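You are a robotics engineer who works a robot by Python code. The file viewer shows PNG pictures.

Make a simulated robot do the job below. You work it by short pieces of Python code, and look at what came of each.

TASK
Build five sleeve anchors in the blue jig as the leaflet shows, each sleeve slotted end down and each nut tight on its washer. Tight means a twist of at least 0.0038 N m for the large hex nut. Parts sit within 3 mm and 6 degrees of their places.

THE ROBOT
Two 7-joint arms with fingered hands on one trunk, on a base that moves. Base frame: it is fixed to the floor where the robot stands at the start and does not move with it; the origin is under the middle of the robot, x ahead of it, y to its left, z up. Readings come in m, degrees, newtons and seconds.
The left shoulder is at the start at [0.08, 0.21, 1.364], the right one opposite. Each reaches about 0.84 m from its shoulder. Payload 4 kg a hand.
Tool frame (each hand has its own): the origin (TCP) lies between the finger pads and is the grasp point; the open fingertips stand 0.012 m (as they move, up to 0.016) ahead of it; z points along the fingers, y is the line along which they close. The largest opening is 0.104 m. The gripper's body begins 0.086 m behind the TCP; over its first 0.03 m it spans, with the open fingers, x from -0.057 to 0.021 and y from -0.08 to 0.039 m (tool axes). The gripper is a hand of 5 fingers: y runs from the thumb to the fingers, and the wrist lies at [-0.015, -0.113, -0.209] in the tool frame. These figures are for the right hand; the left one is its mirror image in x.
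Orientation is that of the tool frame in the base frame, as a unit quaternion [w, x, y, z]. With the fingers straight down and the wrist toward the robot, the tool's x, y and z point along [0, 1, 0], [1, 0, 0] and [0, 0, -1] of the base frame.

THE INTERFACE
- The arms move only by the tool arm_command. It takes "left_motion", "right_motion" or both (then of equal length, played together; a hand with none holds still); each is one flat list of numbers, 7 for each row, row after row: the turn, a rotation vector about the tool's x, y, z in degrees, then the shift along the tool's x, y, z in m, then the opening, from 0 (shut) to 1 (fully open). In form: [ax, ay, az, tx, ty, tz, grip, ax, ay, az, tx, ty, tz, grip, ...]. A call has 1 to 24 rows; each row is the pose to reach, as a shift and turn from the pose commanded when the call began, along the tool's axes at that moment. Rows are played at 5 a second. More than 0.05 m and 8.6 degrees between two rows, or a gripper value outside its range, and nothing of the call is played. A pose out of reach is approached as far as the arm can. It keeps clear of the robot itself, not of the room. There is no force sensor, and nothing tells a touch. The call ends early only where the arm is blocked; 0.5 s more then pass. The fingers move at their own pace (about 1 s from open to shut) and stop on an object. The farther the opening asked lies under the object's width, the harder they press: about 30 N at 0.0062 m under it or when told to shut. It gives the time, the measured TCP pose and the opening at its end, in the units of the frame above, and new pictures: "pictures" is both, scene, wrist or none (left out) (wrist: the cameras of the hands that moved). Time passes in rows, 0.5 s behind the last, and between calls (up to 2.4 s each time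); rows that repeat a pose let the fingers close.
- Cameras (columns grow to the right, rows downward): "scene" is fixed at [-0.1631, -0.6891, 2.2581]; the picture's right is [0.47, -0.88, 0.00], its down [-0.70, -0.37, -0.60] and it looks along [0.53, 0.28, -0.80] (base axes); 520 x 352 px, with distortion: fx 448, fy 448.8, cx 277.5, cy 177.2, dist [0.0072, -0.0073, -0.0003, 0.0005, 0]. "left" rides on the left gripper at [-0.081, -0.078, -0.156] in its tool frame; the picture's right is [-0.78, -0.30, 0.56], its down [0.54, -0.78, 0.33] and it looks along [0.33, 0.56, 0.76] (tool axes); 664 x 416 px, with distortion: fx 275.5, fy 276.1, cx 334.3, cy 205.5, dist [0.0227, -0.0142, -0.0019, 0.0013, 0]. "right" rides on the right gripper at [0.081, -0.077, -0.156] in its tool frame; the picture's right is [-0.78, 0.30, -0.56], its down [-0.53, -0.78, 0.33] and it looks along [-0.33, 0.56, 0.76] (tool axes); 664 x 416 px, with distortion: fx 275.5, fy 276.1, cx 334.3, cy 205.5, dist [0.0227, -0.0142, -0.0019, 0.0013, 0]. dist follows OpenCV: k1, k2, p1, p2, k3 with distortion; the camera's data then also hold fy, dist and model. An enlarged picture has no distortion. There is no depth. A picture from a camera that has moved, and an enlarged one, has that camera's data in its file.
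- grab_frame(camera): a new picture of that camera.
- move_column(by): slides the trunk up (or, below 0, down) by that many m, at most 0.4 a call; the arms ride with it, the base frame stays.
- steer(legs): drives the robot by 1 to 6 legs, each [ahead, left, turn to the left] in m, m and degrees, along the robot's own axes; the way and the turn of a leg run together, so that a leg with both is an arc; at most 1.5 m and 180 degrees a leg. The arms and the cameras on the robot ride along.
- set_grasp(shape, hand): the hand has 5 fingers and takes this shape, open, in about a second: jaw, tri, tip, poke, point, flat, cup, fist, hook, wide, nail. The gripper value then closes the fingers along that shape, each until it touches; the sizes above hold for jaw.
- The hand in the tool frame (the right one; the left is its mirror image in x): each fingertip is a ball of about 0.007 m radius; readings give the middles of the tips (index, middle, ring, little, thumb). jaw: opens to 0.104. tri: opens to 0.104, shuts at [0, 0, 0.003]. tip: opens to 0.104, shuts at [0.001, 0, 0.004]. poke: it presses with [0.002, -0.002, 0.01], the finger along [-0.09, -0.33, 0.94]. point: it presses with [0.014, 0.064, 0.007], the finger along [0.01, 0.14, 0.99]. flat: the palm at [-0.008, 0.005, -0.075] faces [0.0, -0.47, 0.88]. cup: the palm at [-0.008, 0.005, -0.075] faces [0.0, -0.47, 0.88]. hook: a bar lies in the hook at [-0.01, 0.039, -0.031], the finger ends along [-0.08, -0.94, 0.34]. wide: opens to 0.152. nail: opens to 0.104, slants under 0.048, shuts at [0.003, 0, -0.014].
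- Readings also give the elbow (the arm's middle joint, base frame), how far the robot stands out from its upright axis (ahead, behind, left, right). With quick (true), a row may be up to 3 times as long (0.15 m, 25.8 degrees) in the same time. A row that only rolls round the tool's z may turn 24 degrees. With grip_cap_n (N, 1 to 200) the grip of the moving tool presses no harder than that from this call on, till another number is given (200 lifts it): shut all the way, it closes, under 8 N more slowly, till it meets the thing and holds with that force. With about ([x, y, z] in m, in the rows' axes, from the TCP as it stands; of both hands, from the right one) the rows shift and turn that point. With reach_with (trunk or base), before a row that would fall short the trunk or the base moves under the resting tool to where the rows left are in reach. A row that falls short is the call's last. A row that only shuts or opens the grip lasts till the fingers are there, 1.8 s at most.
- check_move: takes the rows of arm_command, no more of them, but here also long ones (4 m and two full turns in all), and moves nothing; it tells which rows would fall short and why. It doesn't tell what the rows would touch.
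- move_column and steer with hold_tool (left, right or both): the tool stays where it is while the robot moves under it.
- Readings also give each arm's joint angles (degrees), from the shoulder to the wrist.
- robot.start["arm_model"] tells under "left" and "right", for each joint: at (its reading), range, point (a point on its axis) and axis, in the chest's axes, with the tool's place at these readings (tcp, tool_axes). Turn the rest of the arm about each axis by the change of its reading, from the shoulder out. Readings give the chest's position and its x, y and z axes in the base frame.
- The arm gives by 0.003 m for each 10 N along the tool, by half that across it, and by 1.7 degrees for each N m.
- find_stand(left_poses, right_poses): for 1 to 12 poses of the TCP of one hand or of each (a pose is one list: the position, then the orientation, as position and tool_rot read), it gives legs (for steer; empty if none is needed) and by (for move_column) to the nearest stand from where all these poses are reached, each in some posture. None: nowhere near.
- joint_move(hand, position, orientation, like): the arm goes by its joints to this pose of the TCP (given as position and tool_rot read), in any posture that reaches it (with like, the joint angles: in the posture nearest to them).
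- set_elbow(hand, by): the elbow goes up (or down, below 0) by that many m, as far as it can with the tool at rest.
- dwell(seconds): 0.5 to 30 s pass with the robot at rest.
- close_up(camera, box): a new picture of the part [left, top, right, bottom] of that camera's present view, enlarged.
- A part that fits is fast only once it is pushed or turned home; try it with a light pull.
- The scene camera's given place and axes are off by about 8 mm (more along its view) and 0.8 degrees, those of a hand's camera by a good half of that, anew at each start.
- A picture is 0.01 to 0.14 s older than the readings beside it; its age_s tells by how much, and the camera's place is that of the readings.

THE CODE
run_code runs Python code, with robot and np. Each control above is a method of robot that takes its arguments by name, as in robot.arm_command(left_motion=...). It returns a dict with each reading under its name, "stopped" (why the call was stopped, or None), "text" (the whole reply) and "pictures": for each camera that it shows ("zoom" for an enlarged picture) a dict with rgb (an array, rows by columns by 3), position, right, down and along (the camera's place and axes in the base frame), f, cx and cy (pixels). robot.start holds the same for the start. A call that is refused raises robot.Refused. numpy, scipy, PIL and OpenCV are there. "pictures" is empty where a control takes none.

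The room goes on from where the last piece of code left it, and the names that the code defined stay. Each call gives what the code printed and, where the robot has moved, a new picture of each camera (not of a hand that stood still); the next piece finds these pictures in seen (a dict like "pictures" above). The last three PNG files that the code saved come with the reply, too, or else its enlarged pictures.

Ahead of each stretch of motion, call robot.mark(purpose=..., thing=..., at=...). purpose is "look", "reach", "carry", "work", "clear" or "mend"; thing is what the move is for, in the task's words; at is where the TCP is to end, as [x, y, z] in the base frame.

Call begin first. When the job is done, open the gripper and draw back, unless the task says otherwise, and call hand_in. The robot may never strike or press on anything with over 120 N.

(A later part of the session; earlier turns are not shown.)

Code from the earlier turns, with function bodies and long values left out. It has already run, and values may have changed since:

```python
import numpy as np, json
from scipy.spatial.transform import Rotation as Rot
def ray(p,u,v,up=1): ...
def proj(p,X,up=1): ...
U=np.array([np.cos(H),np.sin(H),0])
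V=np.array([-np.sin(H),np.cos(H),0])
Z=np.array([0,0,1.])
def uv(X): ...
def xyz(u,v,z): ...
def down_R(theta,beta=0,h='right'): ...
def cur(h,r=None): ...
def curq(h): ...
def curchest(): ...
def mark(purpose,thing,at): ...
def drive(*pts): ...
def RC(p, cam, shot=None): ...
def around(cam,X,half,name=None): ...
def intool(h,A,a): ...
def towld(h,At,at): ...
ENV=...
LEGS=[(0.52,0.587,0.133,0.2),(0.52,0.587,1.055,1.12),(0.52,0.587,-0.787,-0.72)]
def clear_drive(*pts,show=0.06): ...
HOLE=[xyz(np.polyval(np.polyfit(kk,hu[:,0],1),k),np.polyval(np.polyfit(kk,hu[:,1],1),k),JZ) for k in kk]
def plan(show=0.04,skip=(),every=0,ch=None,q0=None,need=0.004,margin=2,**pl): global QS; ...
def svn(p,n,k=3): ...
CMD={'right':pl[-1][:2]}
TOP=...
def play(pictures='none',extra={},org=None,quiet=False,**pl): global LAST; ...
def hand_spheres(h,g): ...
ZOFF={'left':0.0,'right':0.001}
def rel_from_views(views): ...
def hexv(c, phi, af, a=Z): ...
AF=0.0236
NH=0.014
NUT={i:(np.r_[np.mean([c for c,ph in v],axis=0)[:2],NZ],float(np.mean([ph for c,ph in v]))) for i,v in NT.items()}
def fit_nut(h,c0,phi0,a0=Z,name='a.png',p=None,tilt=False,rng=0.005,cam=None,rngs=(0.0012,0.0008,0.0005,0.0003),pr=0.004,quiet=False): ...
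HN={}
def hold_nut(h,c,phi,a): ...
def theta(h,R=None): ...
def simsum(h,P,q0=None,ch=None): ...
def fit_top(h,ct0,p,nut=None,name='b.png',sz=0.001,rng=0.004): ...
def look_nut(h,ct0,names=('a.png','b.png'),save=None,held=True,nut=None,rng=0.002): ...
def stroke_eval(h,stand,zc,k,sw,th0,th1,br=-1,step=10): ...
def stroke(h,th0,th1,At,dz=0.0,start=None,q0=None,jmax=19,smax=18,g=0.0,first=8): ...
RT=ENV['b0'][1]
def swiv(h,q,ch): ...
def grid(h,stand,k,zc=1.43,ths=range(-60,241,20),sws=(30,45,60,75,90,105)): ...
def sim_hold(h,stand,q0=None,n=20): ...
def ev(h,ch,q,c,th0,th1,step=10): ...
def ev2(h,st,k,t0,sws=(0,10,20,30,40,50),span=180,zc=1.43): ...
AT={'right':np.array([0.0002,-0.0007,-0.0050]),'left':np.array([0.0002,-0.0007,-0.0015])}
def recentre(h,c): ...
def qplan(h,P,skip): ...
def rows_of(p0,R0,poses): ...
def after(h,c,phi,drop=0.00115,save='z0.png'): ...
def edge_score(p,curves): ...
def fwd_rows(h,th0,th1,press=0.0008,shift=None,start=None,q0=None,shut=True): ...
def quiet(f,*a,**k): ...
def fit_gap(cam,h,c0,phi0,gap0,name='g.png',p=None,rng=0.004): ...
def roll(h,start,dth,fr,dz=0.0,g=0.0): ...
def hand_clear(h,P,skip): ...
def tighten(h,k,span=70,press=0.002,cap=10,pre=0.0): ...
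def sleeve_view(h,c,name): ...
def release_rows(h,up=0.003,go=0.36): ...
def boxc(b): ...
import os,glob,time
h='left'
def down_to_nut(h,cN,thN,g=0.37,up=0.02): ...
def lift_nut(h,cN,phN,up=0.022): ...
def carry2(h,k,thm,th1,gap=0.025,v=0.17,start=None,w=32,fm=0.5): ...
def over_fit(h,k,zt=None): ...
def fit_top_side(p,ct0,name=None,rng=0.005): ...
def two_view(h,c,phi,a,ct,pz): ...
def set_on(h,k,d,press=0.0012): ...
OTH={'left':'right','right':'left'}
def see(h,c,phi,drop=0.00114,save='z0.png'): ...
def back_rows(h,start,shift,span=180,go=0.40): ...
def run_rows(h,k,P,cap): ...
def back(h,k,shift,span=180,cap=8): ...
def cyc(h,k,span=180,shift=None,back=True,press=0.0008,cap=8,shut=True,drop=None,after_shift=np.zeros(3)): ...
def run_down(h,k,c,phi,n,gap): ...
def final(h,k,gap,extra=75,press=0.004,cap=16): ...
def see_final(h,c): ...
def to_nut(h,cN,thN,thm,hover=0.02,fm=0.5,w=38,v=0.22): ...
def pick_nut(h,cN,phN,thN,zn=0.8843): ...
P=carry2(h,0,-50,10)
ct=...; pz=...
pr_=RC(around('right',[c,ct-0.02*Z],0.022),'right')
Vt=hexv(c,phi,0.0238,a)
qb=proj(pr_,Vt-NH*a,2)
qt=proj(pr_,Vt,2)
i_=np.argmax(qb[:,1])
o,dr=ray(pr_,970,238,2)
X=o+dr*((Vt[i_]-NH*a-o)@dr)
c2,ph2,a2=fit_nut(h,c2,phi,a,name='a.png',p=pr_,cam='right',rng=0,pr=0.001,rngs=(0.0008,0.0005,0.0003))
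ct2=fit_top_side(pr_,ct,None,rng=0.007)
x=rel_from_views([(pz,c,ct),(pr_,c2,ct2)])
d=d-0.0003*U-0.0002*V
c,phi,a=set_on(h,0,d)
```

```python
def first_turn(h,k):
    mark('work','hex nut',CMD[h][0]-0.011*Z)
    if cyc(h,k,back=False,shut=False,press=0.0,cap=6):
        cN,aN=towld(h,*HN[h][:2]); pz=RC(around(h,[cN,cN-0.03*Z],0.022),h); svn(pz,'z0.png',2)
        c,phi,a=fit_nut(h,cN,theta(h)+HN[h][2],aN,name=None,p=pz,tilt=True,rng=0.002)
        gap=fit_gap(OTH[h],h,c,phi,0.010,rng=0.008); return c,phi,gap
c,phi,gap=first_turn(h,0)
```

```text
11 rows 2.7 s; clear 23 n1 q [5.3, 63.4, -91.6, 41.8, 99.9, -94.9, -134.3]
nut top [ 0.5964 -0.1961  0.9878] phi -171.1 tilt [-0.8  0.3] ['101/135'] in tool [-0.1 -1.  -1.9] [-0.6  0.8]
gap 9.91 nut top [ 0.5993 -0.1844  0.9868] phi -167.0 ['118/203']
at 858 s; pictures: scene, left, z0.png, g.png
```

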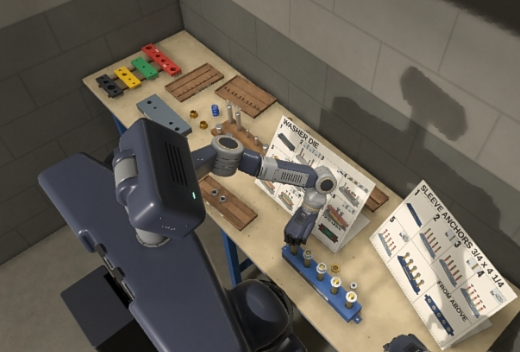

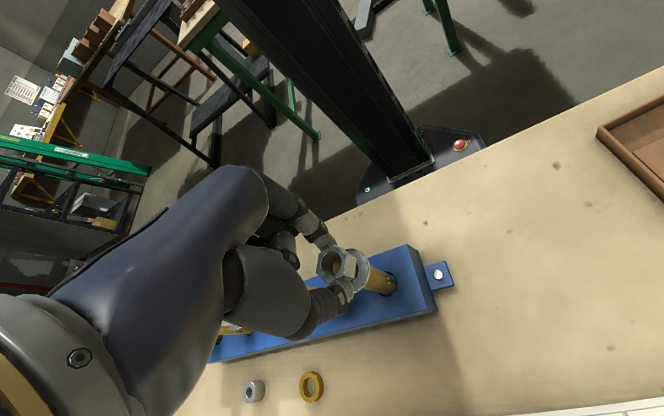

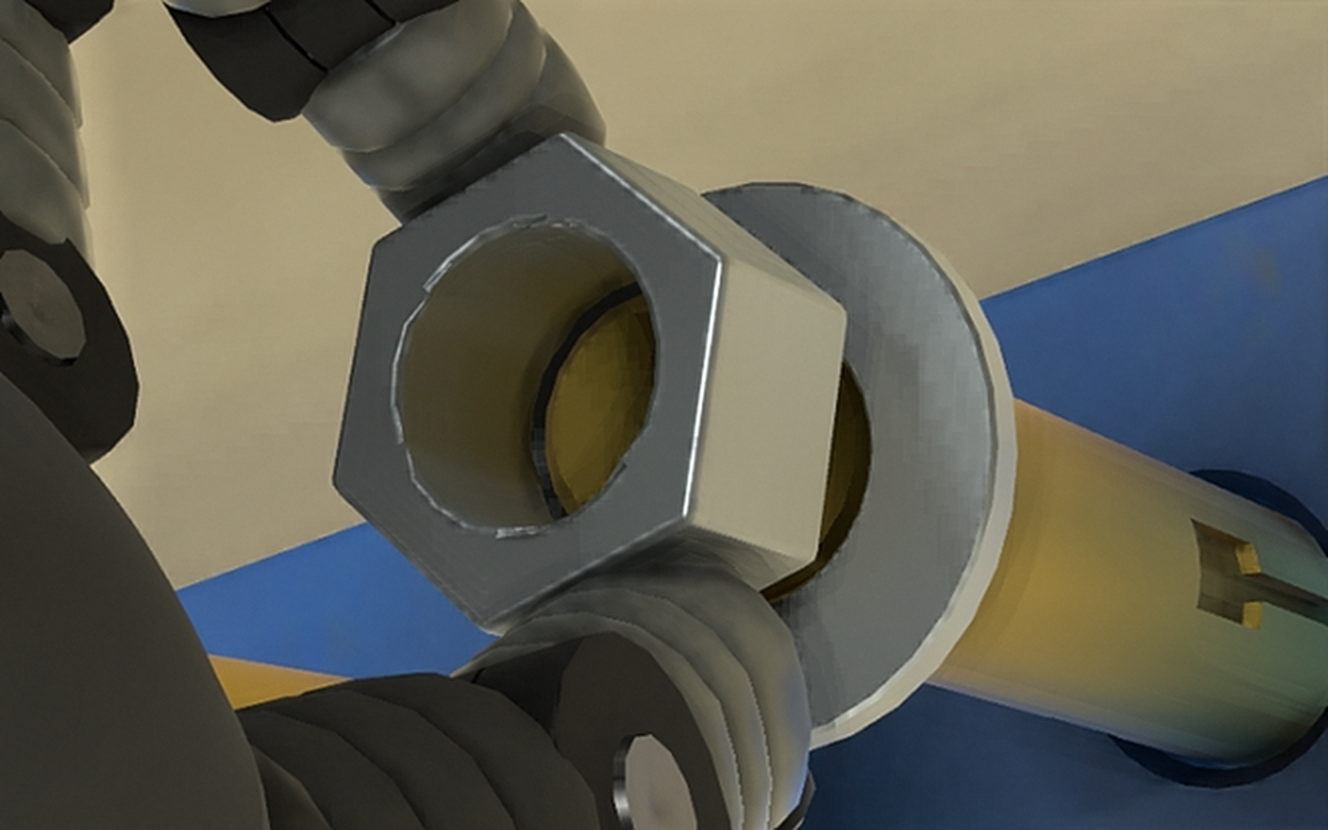

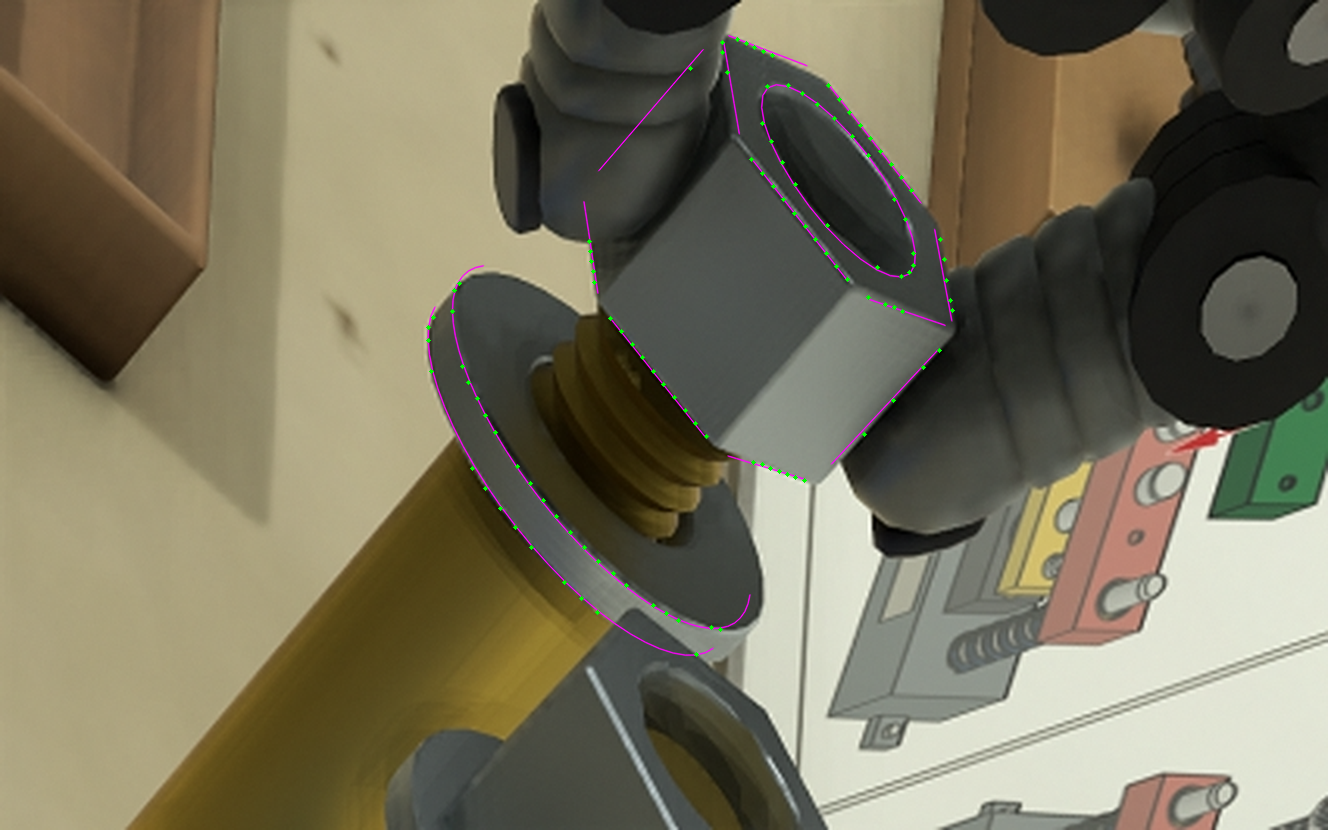

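```python
up=(AT[h]-intool(h,c,Z)[0])[2]+0.0004
if back(h,0,up*Z):
    c,phi=see(h,c,phi,drop=0)
    if np.linalg.norm(recentre(h,c))<0.0025: c,phi,gap=run_down(h,0,c,phi,8,0.0098)
```

```text
10 rows 3.7 s; clear 15 n1 q [36.8, 14.2, -81.9, 96.0, -17.0, -77.1, 58.2]
   nut in tool [ 0.6 -1.6  1. ] flat -1.2 top [ 0.5944 -0.1962  0.9875]
22 rows 6.5 s; clear 14 n1 q [37.2, 14.6, -83.2, 95.6, -17.0, -77.0, 58.9]
   nut in tool [-0.  -0.6 -0.2] flat -0.1 top [ 0.5971 -0.1979  0.9866]
   gap 8.61
22 rows 7.5 s; clear 13 n1 q [37.6, 15.0, -83.9, 95.2, -16.5, -76.8, 59.3]
   nut in tool [ 0.7  0.5 -1.3] flat -0.6 top [ 0.5971 -0.1968  0.9861]
   gap 7.41
22 rows 6.7 s; clear 13 n1 q [37.9, 16.1, -85.3, 95.3, -16.0, -77.2, 61.0]
   nut in tool [ 1.6 -0.8  0.1] flat -0.9 top [ 0.5967 -0.1975  0.984 ]
   gap 6.24
22 rows 6.7 s; clear 13 n1 q [37.9, 15.1, -84.3, 95.1, -16.7, -76.8, 60.0]
   nut in tool [-0.4 -1.1  0.2] flat -2.5 top [ 0.5959 -0.196   0.9824]
   gap 5.04
22 rows 6.3 s; clear 12 n1 q [37.6, 13.9, -82.8, 94.8, -17.4, -75.9, 58.7]
   nut in tool [-0.5 -1.5 -0.5] flat -1.6 top [ 0.5973 -0.1977  0.9822]
   gap 3.88
22 rows 6.8 s; clear 11 n1 q [38.1, 14.9, -84.6, 94.6, -16.9, -76.1, 60.1]
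   nut in tool [ 0.  -0.5 -0.8] flat 0.4 top [ 0.5961 -0.1976  0.9803]
   gap 2.74
22 rows 6.6 s; clear 10 n1 q [38.7, 14.0, -84.2, 94.7, -17.3, -75.5, 59.0]
   nut in tool [-0.1 -0.4 -0.4] flat 0.0 top [ 0.5957 -0.196   0.9783]
   gap 1.71
22 rows 6.5 s; clear 10 n1 q [38.5, 13.6, -83.9, 94.6, -18.0, -75.4, 59.0]
   nut in tool [ 1.6  0.2 -0.4] flat 0.9 top [ 0.5969 -0.1955  0.9782]
   gap 0.52
at 916 s; pictures: scene, left, z0.png, g.png
```

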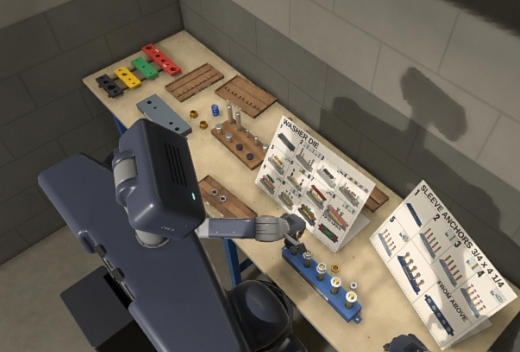

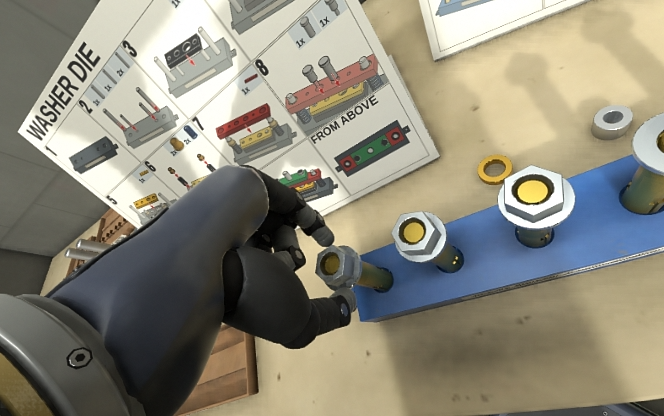

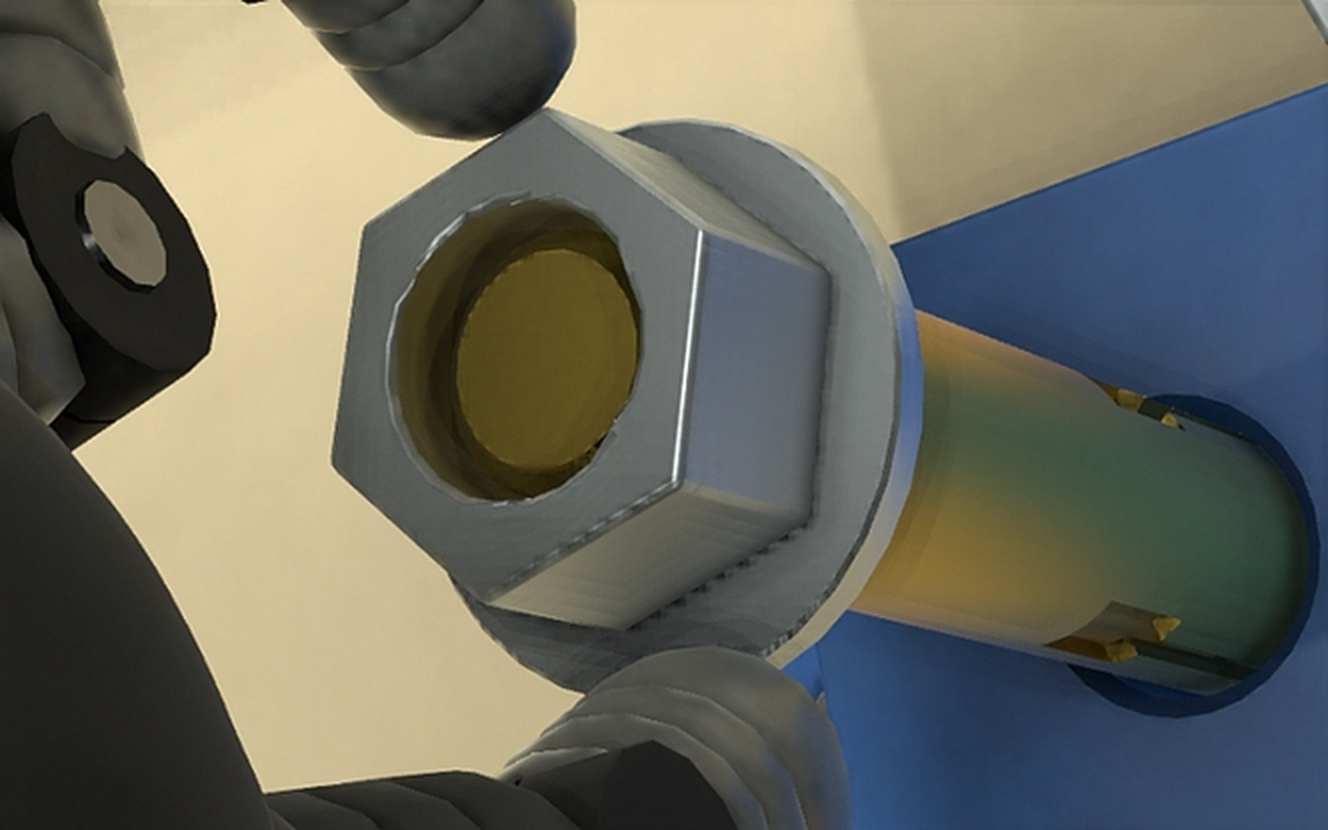

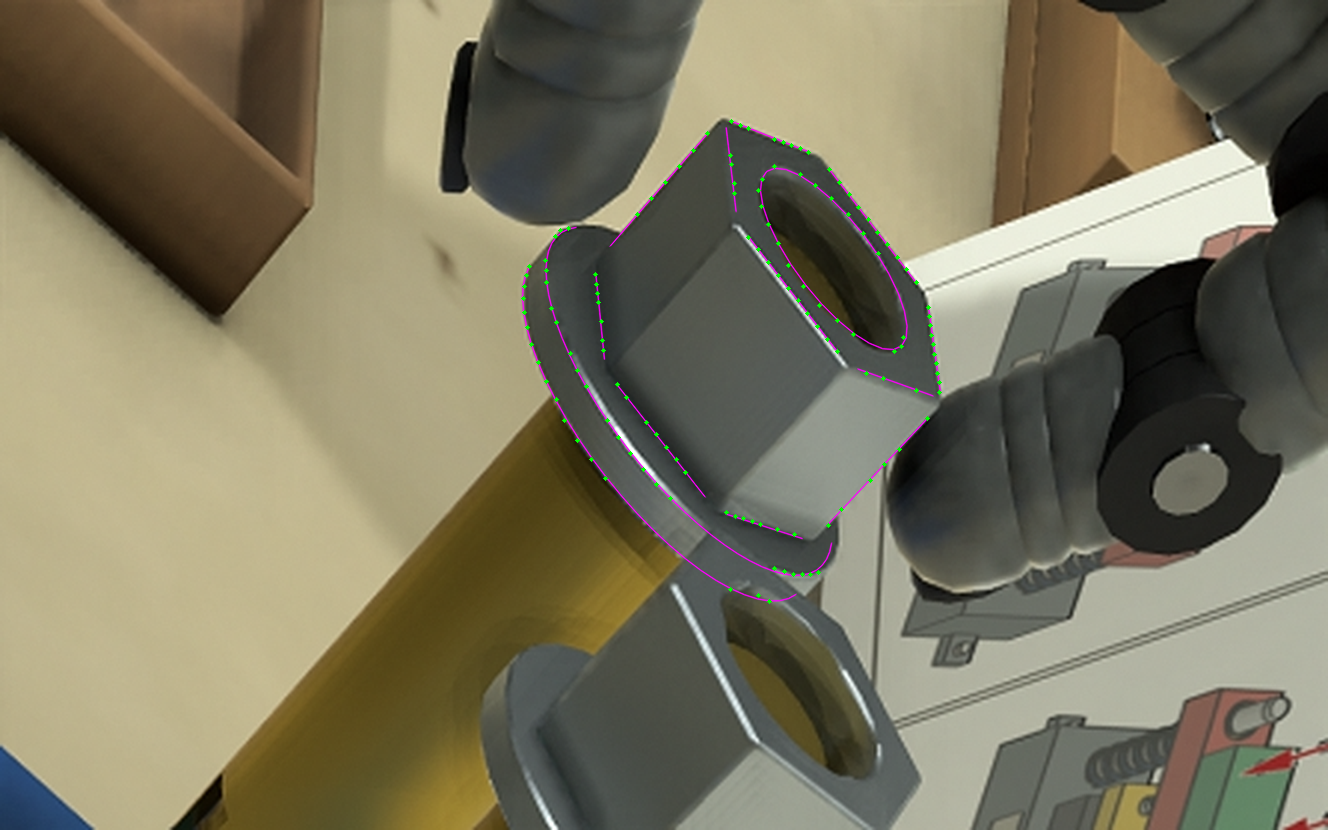

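```python
pl_=RC(around('right',[c,c-0.085*Z],0.02),'right'); svn(pl_,'z0.png',2)
if final(h,0,gap,extra=68): c,phi=see_final(h,c)
```

```text
span 151
12 rows 3.7 s; clear 17 n1 q [17.8, 60.7, -93.7, 51.6, 105.1, -80.4, -111.8]
[[-0.0011, 0.0153, 0.0041], [0.0084, -0.0025, -0.0587], [0.0251, -0.0042, -0.0645], [0.0365, -0.0065, -0.0701], [-0.0018, -0.0173, 0.0032]] w 0.0183 yield mm 2.7
   nut in tool [-1.2 -2.1 -2.2] flat 6.7 top [ 0.5966 -0.195   0.9787]
at 919 s; pictures: scene, left, z0.png, z1.png, z2.png
```

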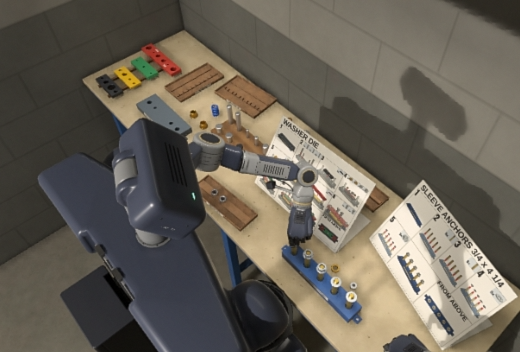

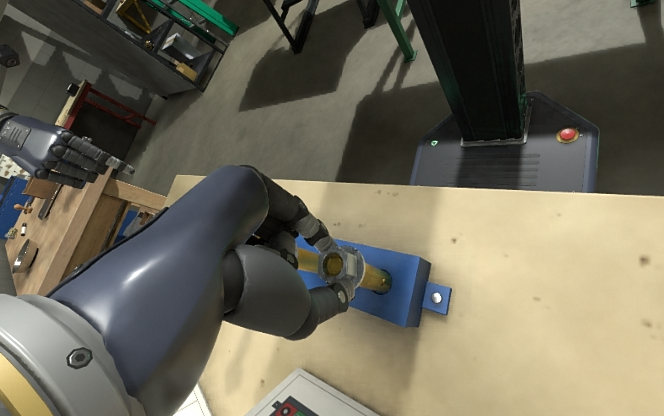

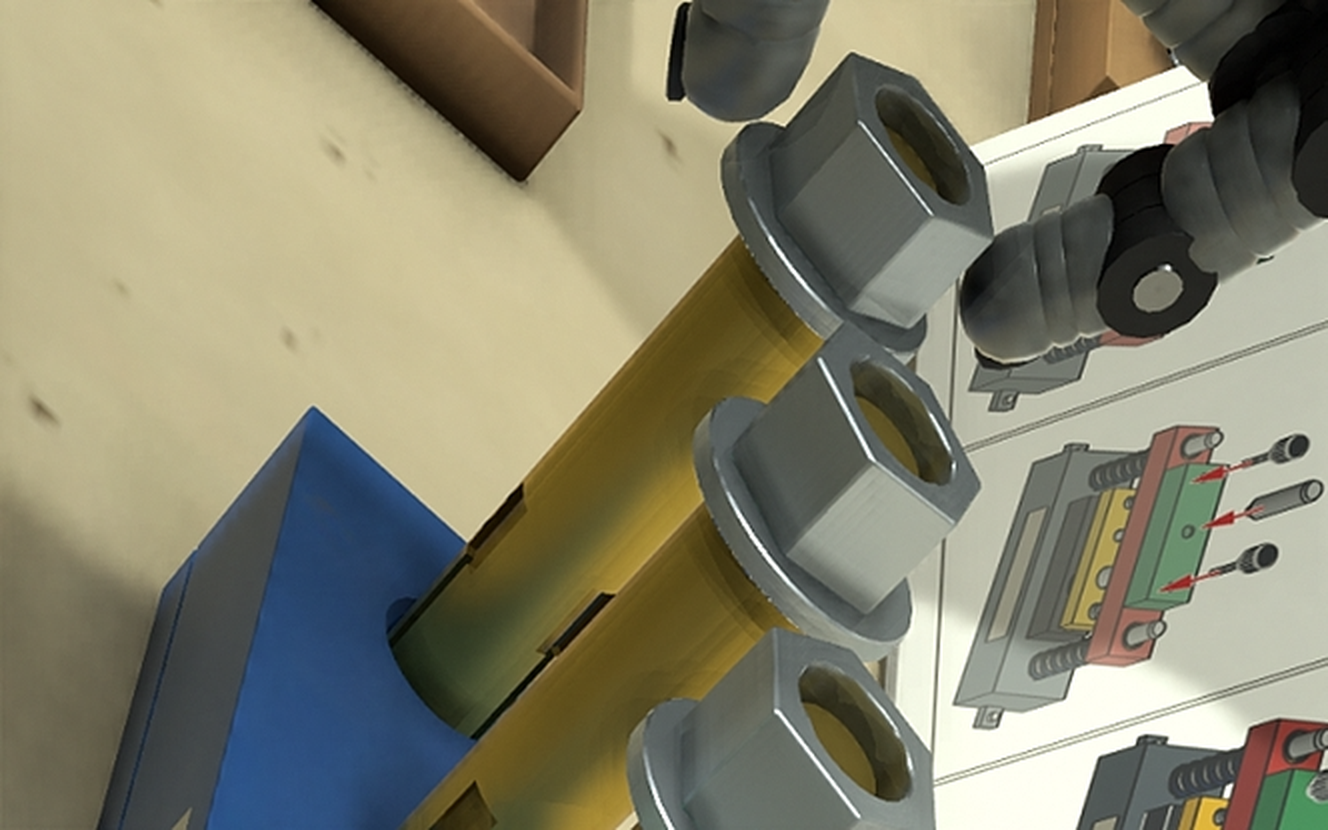

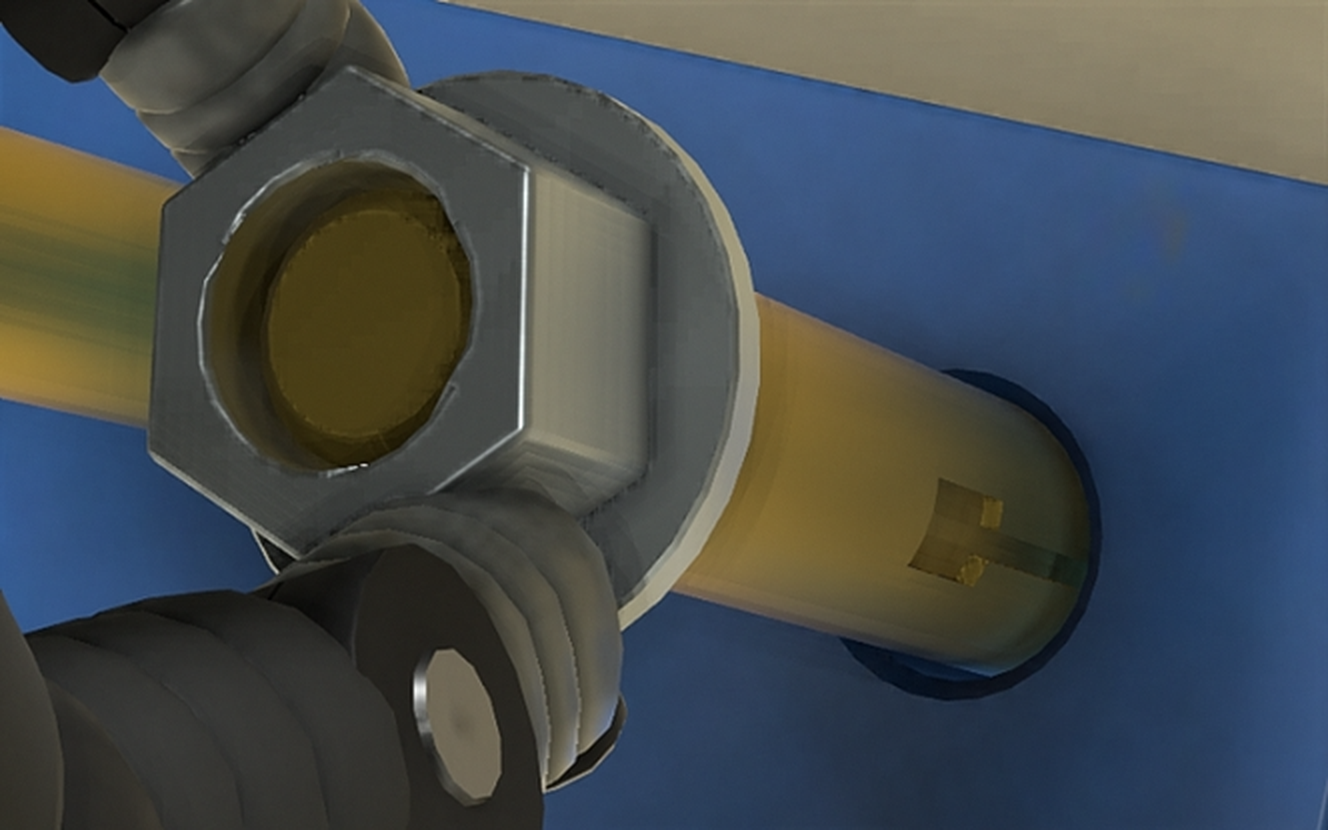

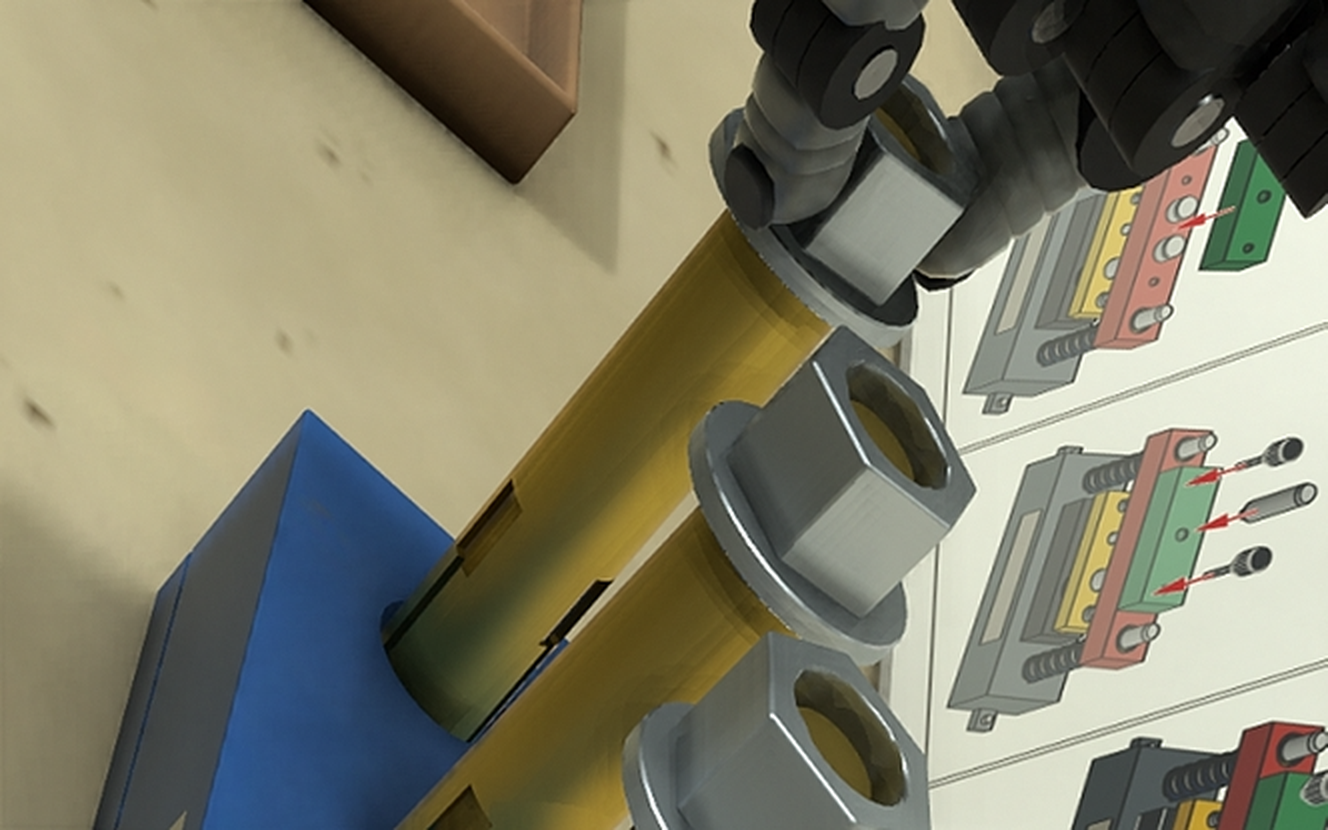

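```python
ENV['n0']=(np.r_[HOLE[0][:2],0.973],RT,np.array([0.0135,0.0135,0.007]))
def hexdist(S,c,phi):
    n=np.array([np.cos(np.radians(phi+60*i))*U+np.sin(np.radians(phi+60*i))*V for i in range(6)]); X=S[:,:3]-c
    r=np.maximum((X@n.T).max(1)-AF/2,0); z=np.maximum(X[:,2],0); return (np.hypot(r,z)-S[:,3]).min()
cN,phN=NUT[2]
for g in (0.40,0.37,0.34,0.31):
    R=down_R(phN-60); p=cN-R@AT[h]; S=hand_spheres(h,g).copy(); S[:,:3]=p+S[:,:3]@R.T
    print(g,'to nut1',round(hexdist(S,*NUT[1])*1000,1),'to nut2',round(hexdist(S,cN,phN)*1000,1))
P=to_nut(h,cN,phN-60,-95); plan(left=P,skip=('b0','w0','n0'))
```

```text
0.4 to nut1 7.2 to nut2 8.5
0.37 to nut1 7.5 to nut2 6.9
0.34 to nut1 7.9 to nut2 5.4
0.31 to nut1 8.2 to nut2 3.8
left 20 rows; end q [  87.   50. -101.   60.  100.  -54.  -88.] miss 0.0 limit margin 19.0 (j1 row 16) max step 8.0
clearance: [('left hand nuttray', 6, 19), ('left hand w1', 26, 1), ('left hand n1', 28, 1), ('left hand table', 32, 19), ('left hand b1', 32, 1)]
20 rows: every row is in reach
at 919 s; pictures: scene
```

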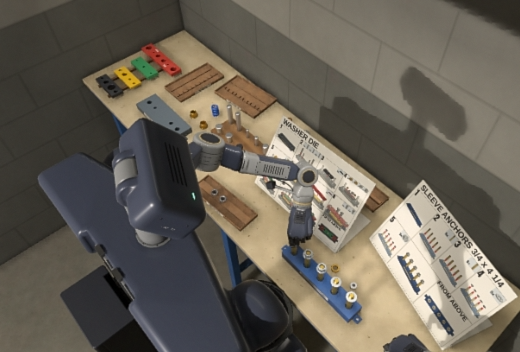

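```python
mark('reach','hex nut',cN); r=play(left=P,org=CMD)
pz=RC(around(h,[cN,cN-NH*Z],0.026),h); cN,phN,aN=fit_nut(h,cN,phN,p=pz,name='a.png',rng=0.004)
pl_=RC(around('right',[xyz(0.596,-0.2,0.975),xyz(0.596,-0.33,0.9)],0.03),'right'); svn(pl_,'z2.png',2)
```

```text
left at [0.5588 0.1434 0.904 ] off mm [ 1.5 -0.5  1.2] raw off [ 0.8  0.1 -0.3] deg 0.31 w 0.0397 q [87.2, 49.5, -101.1, 60.4, 99.1, -54.7, -88.5] elbow [0.229 0.192 1.237]
nut top [0.5574 0.1449 0.8852] phi 9.0 tilt [0. 0.] ['98/135'] in tool [-0.1 -2.1 18.8] [-0.1  0.2]
at 925 s; pictures: scene, left, a.png, z2.png
```

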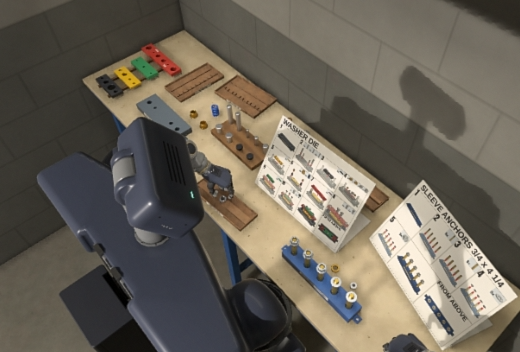

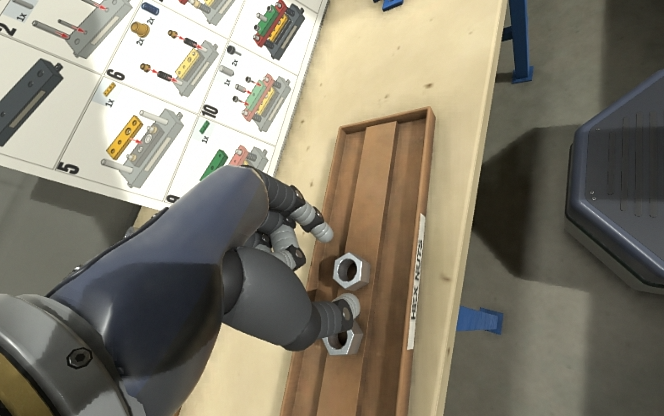

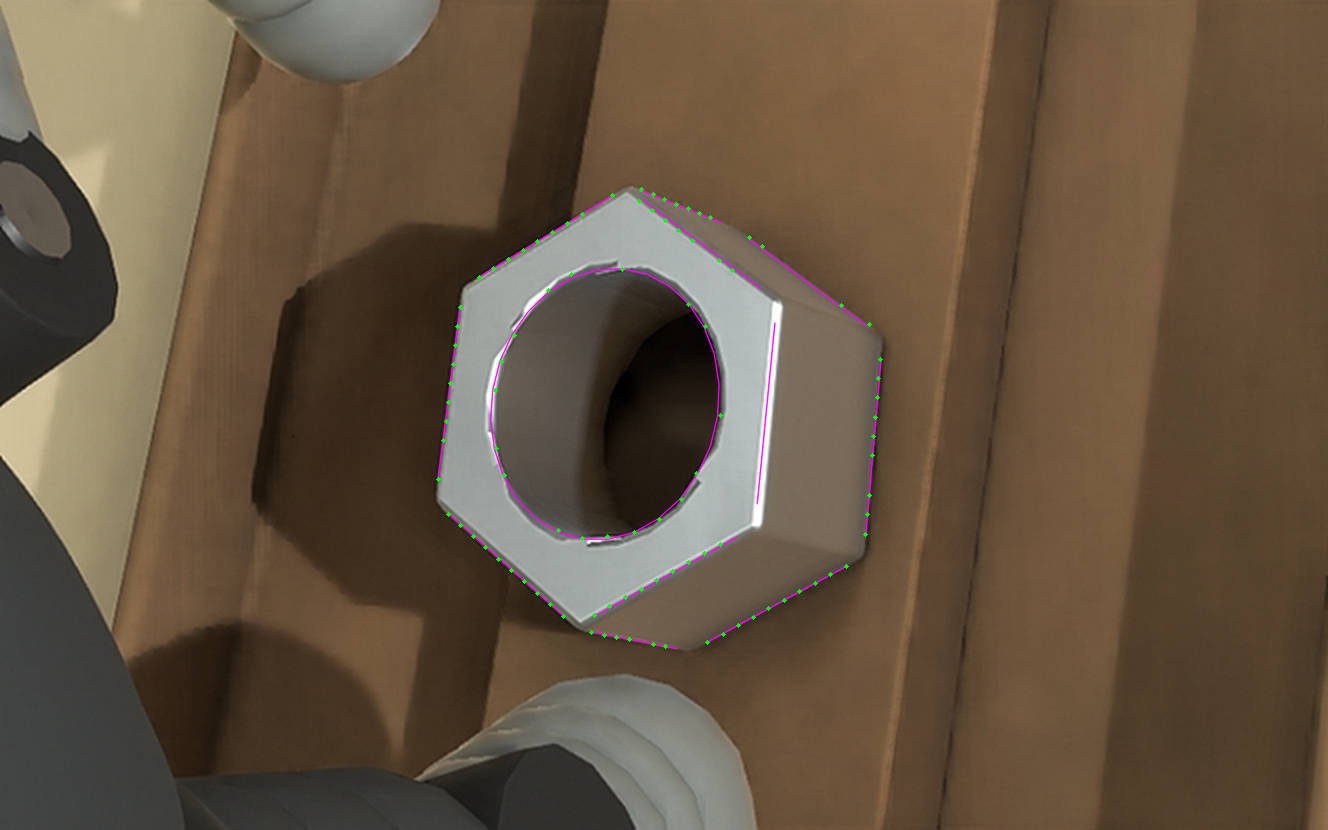

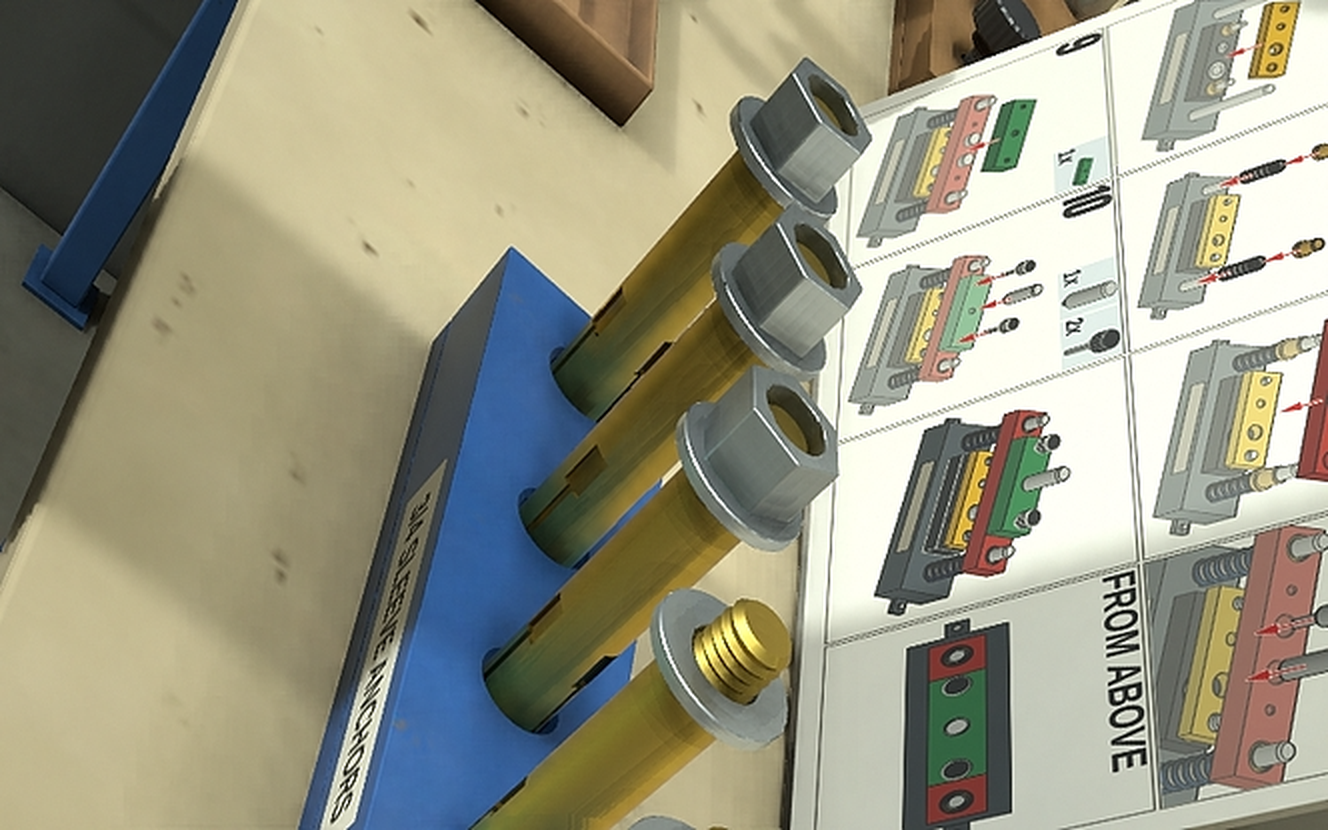

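```python
pick_nut(h,cN,phN,phN-60,zn=0.8845)
print(LEGS); clear_drive((0.165,-0.40,0))
```

```text
left at [0.5574 0.1446 0.8838] off mm [ 1.3 -0.2  0.7] raw off [ 0.6 -0.2  0.5] deg 0.37 w 0.038 q [85.5, 47.3, -99.8, 56.0, 99.4, -54.3, -92.1] elbow [0.234 0.179 1.231]
nut top [0.5566 0.146  0.8842] phi 8.9 tilt [ 0. -0.] ['104/135'] in tool [ 0.2 -1.6 -0.4] [-0.1  0.1]
left at [0.5588 0.1437 0.8859] off mm [ 2.6 -1.1  2.7] raw off [ 3.1 -0.8  1.9] deg 0.49 w 0.0152 q [85.5, 47.2, -99.7, 56.1, 99.6, -54.4, -92.2] elbow [0.234 0.179 1.231]
left at [0.5581 0.146  0.9055] off mm [2.  1.2 0.4] raw off [ 2.2  0.4 -0.5] deg 0.22 w 0.0161 q [87.4, 50.1, -101.7, 60.9, 99.5, -54.6, -88.2] elbow [0.226 0.192 1.241]
nut top [0.5575 0.1477 0.9052] phi 7.7 tilt [-1.1  0.8] ['85/135'] in tool [ 0.6 -1.8  0.3] [-0.4 -1.2]
(array([ 0.0006, -0.0018,  0.0003]), array([-0.0073, -0.0209, -0.9998]), np.float64(-1.1346877518274994)) [[0.0012, 0.0165, 0.0059], [0.0081, -0.002, -0.0586], [0.0246, -0.0059, -0.0646], [0.0367, -0.0054, -0.0703], [0.0004, -0.0176, 0.0027]]
[(0.52, 0.587, 0.133, 0.2), (0.52, 0.587, 1.055, 1.12), (0.52, 0.587, -0.787, -0.72)]
drive clearance: [('left hand nuttray', 9), ('left hand table', 35)]
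at 929 s; pictures: scene, left, b.png, a.png
```

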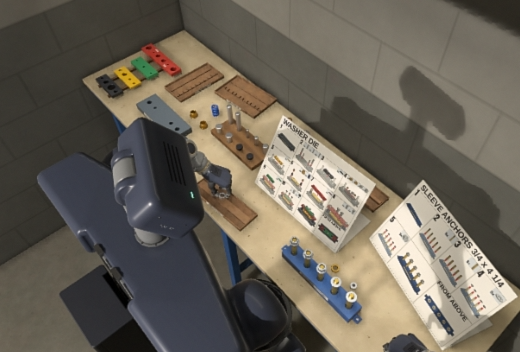

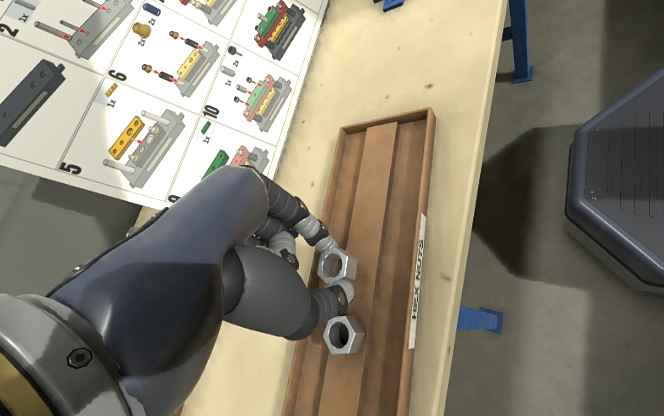

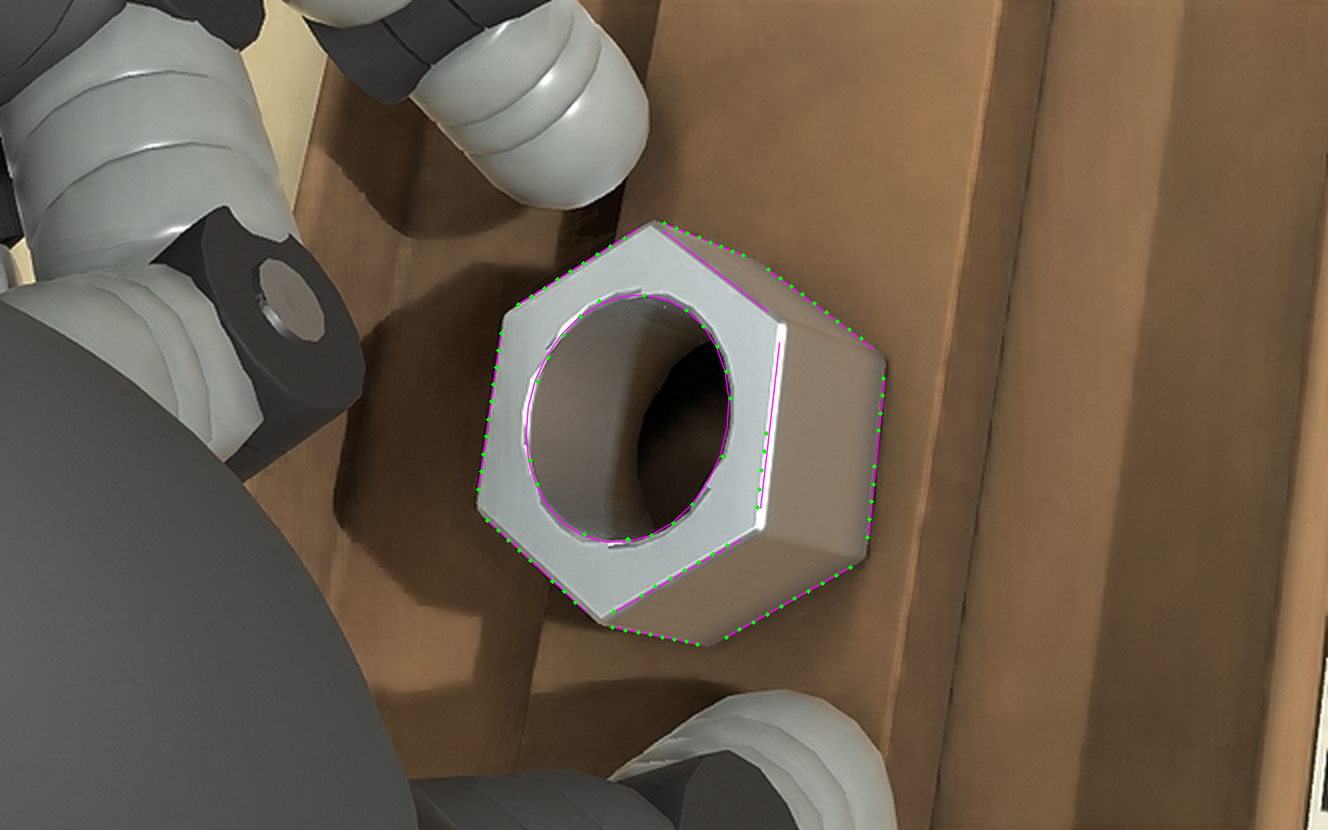

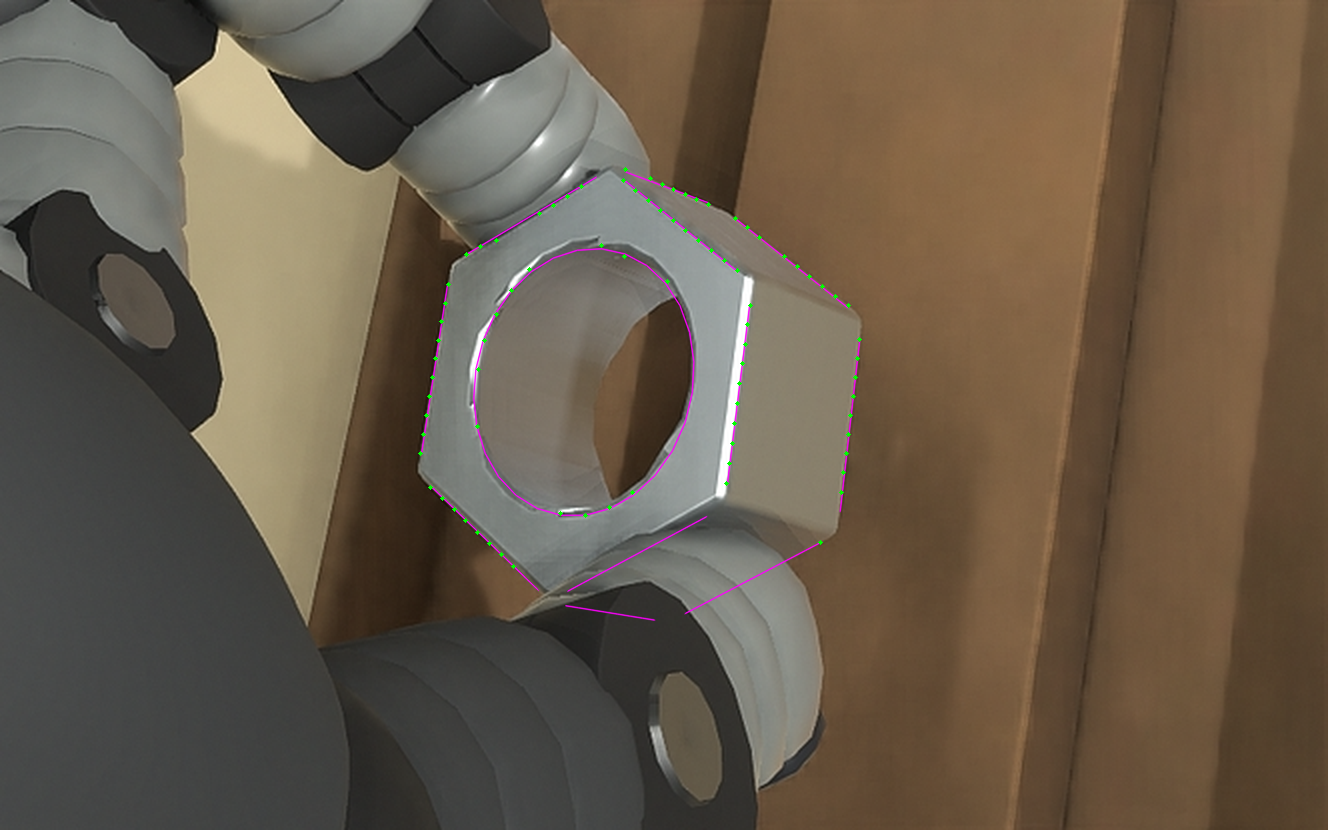

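```python
mark('carry','hex nut',cur(h)[0]-0.15*V)
pb={k_:cur(k_) for k_ in ('left','right')}; chb=curchest()
r=drive((0.165,-0.40,0))
dR=curchest()[1]@chb[1].T; print('turned',np.degrees(Rot.from_matrix(dR).as_rotvec()).round(2))
for k_ in ('left','right'): CMD[k_]=(cur(k_)[0],CMD[k_][1]); print(k_,uv(cur(k_)[0]),theta(k_))
cN,aN=towld(h,*HN[h][:2]); c,phi,a=fit_nut(h,cN,theta(h)+HN[h][2],aN,name='a.png',tilt=True,rng=0.003); hold_nut(h,c,phi,a); HN[h]=(*HN[h][:2],(HN[h][2]+30)%60-30)
for k_ in (4,3):
  for thm in (-55,-25):
    for t1 in (10,20):
        print(k_,thm,t1,end=' '); Q=simsum(h,carry2(h,k_,thm,t1)); ev(h,curchest(),Q[-1],np.r_[TOP[k_][:2],0.98],t1,t1-180)
```

```text
stand (array([ 0.1646, -0.4017,  1.4274]), np.float64(-0.1666753326309328), [0.0224, -0.4315, -19.8])
turned [ 0.08 -0.03 -0.23]
left [ 0.5636 -0.0065  0.9045] -51.51362291573931
right [ 0.5379 -0.8074  0.9996] 81.7751226347967
nut top [ 0.563  -0.0047  0.904 ] phi -52.6 tilt [-0.8  0.3] ['87/135'] in tool [ 0.7 -1.7  0.5] [-0.4 -1.1]
4 -55 10 24 rows end [  0.  32. -70.  86.  -7. -90.  78.] min|j6| 48.0 step 13.0 margin 16.0 j 1
    10 -> -170 margin 19.0 j 4 rate 1.73 j6 43.0 [  0.  32. -70.  86.  -7. -90.  78.] [ -17.   65.  -86.   21.  104.  -93. -135.] sw 30.0 80.0
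4 -55 20 26 rows end [ -6.  33. -66.  83.  -7. -96.  87.] min|j6| 48.0 step 12.0 margin 16.0 j 1
    20 -> -160 margin 19.0 j 6 rate 1.71 j6 43.0 [ -6.  33. -66.  83.  -7. -96.  87.] [ -11.   63.  -85.   28.  105.  -89. -125.] sw 30.0 76.0
4 -25 10 20 rows end [ -1.  30. -67.  86.  -8. -90.  77.] min|j6| 43.0 step 22.0 margin 13.0 j 1
    10 -> -170 margin 19.0 j 4 rate 1.6 j6 46.0 [ -1.  30. -67.  86.  -8. -90.  77.] [ -17.   64.  -83.   21.  102.  -94. -135.] sw 28.0 76.0
4 -25 20 21 rows end [ -7.  32. -64.  83.  -9. -96.  86.] min|j6| 44.0 step 23.0 margin 13.0 j 1
    20 -> -160 margin 19.0 j 6 rate 1.6 j6 46.0 [ -7.  32. -64.  83.  -9. -96.  86.] [ -11.   63.  -83.   28.  102.  -90. -125.] sw 28.0 74.0
3 -55 10 23 rows end [ 20.  24. -76.  95. -11. -87.  68.] min|j6| 47.0 step 13.0 margin 16.0 j 1
    10 -> -170 margin 22.0 j 6 rate 1.68 j6 42.0 [ 20.  24. -76.  95. -11. -87.  68.] [  -2.   64.  -93.   36.  104.  -93. -134.] sw 20.0 82.0
3 -55 20 25 rows end [ 12.  25. -72.  92. -12. -93.  78.] min|j6| 47.0 step 13.0 margin 16.0 j 1
    20 -> -160 margin 22.0 j 6 rate 1.66 j6 43.0 [ 12.  25. -72.  92. -12. -93.  78.] [   2.   63.  -91.   40.  105.  -89. -125.] sw 22.0 80.0
3 -25 10 19 rows end [ 18.  22. -74.  95. -13. -86.  66.] min|j6| 44.0 step 23.0 margin 12.0 j 1
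    10 -> -170 margin 21.0 j 6 rate 1.49 j6 47.0 [ 18.  22. -74.  95. -13. -86.  66.] [  -2.   63.  -89.   36.  100.  -94. -133.] sw 18.0 78.0
3 -25 20 20 rows end [ 11.  24. -70.  92. -14. -93.  77.] min|j6| 44.0 step 22.0 margin 12.0 j 1
    20 -> -160 margin 22.0 j 6 rate 1.49 j6 47.0 [ 11.  24. -70.  92. -14. -93.  77.] [   2.   62.  -88.   40.  101.  -90. -125.] sw 20.0 76.0
at 931 s; pictures: scene, right, left, a.png
```

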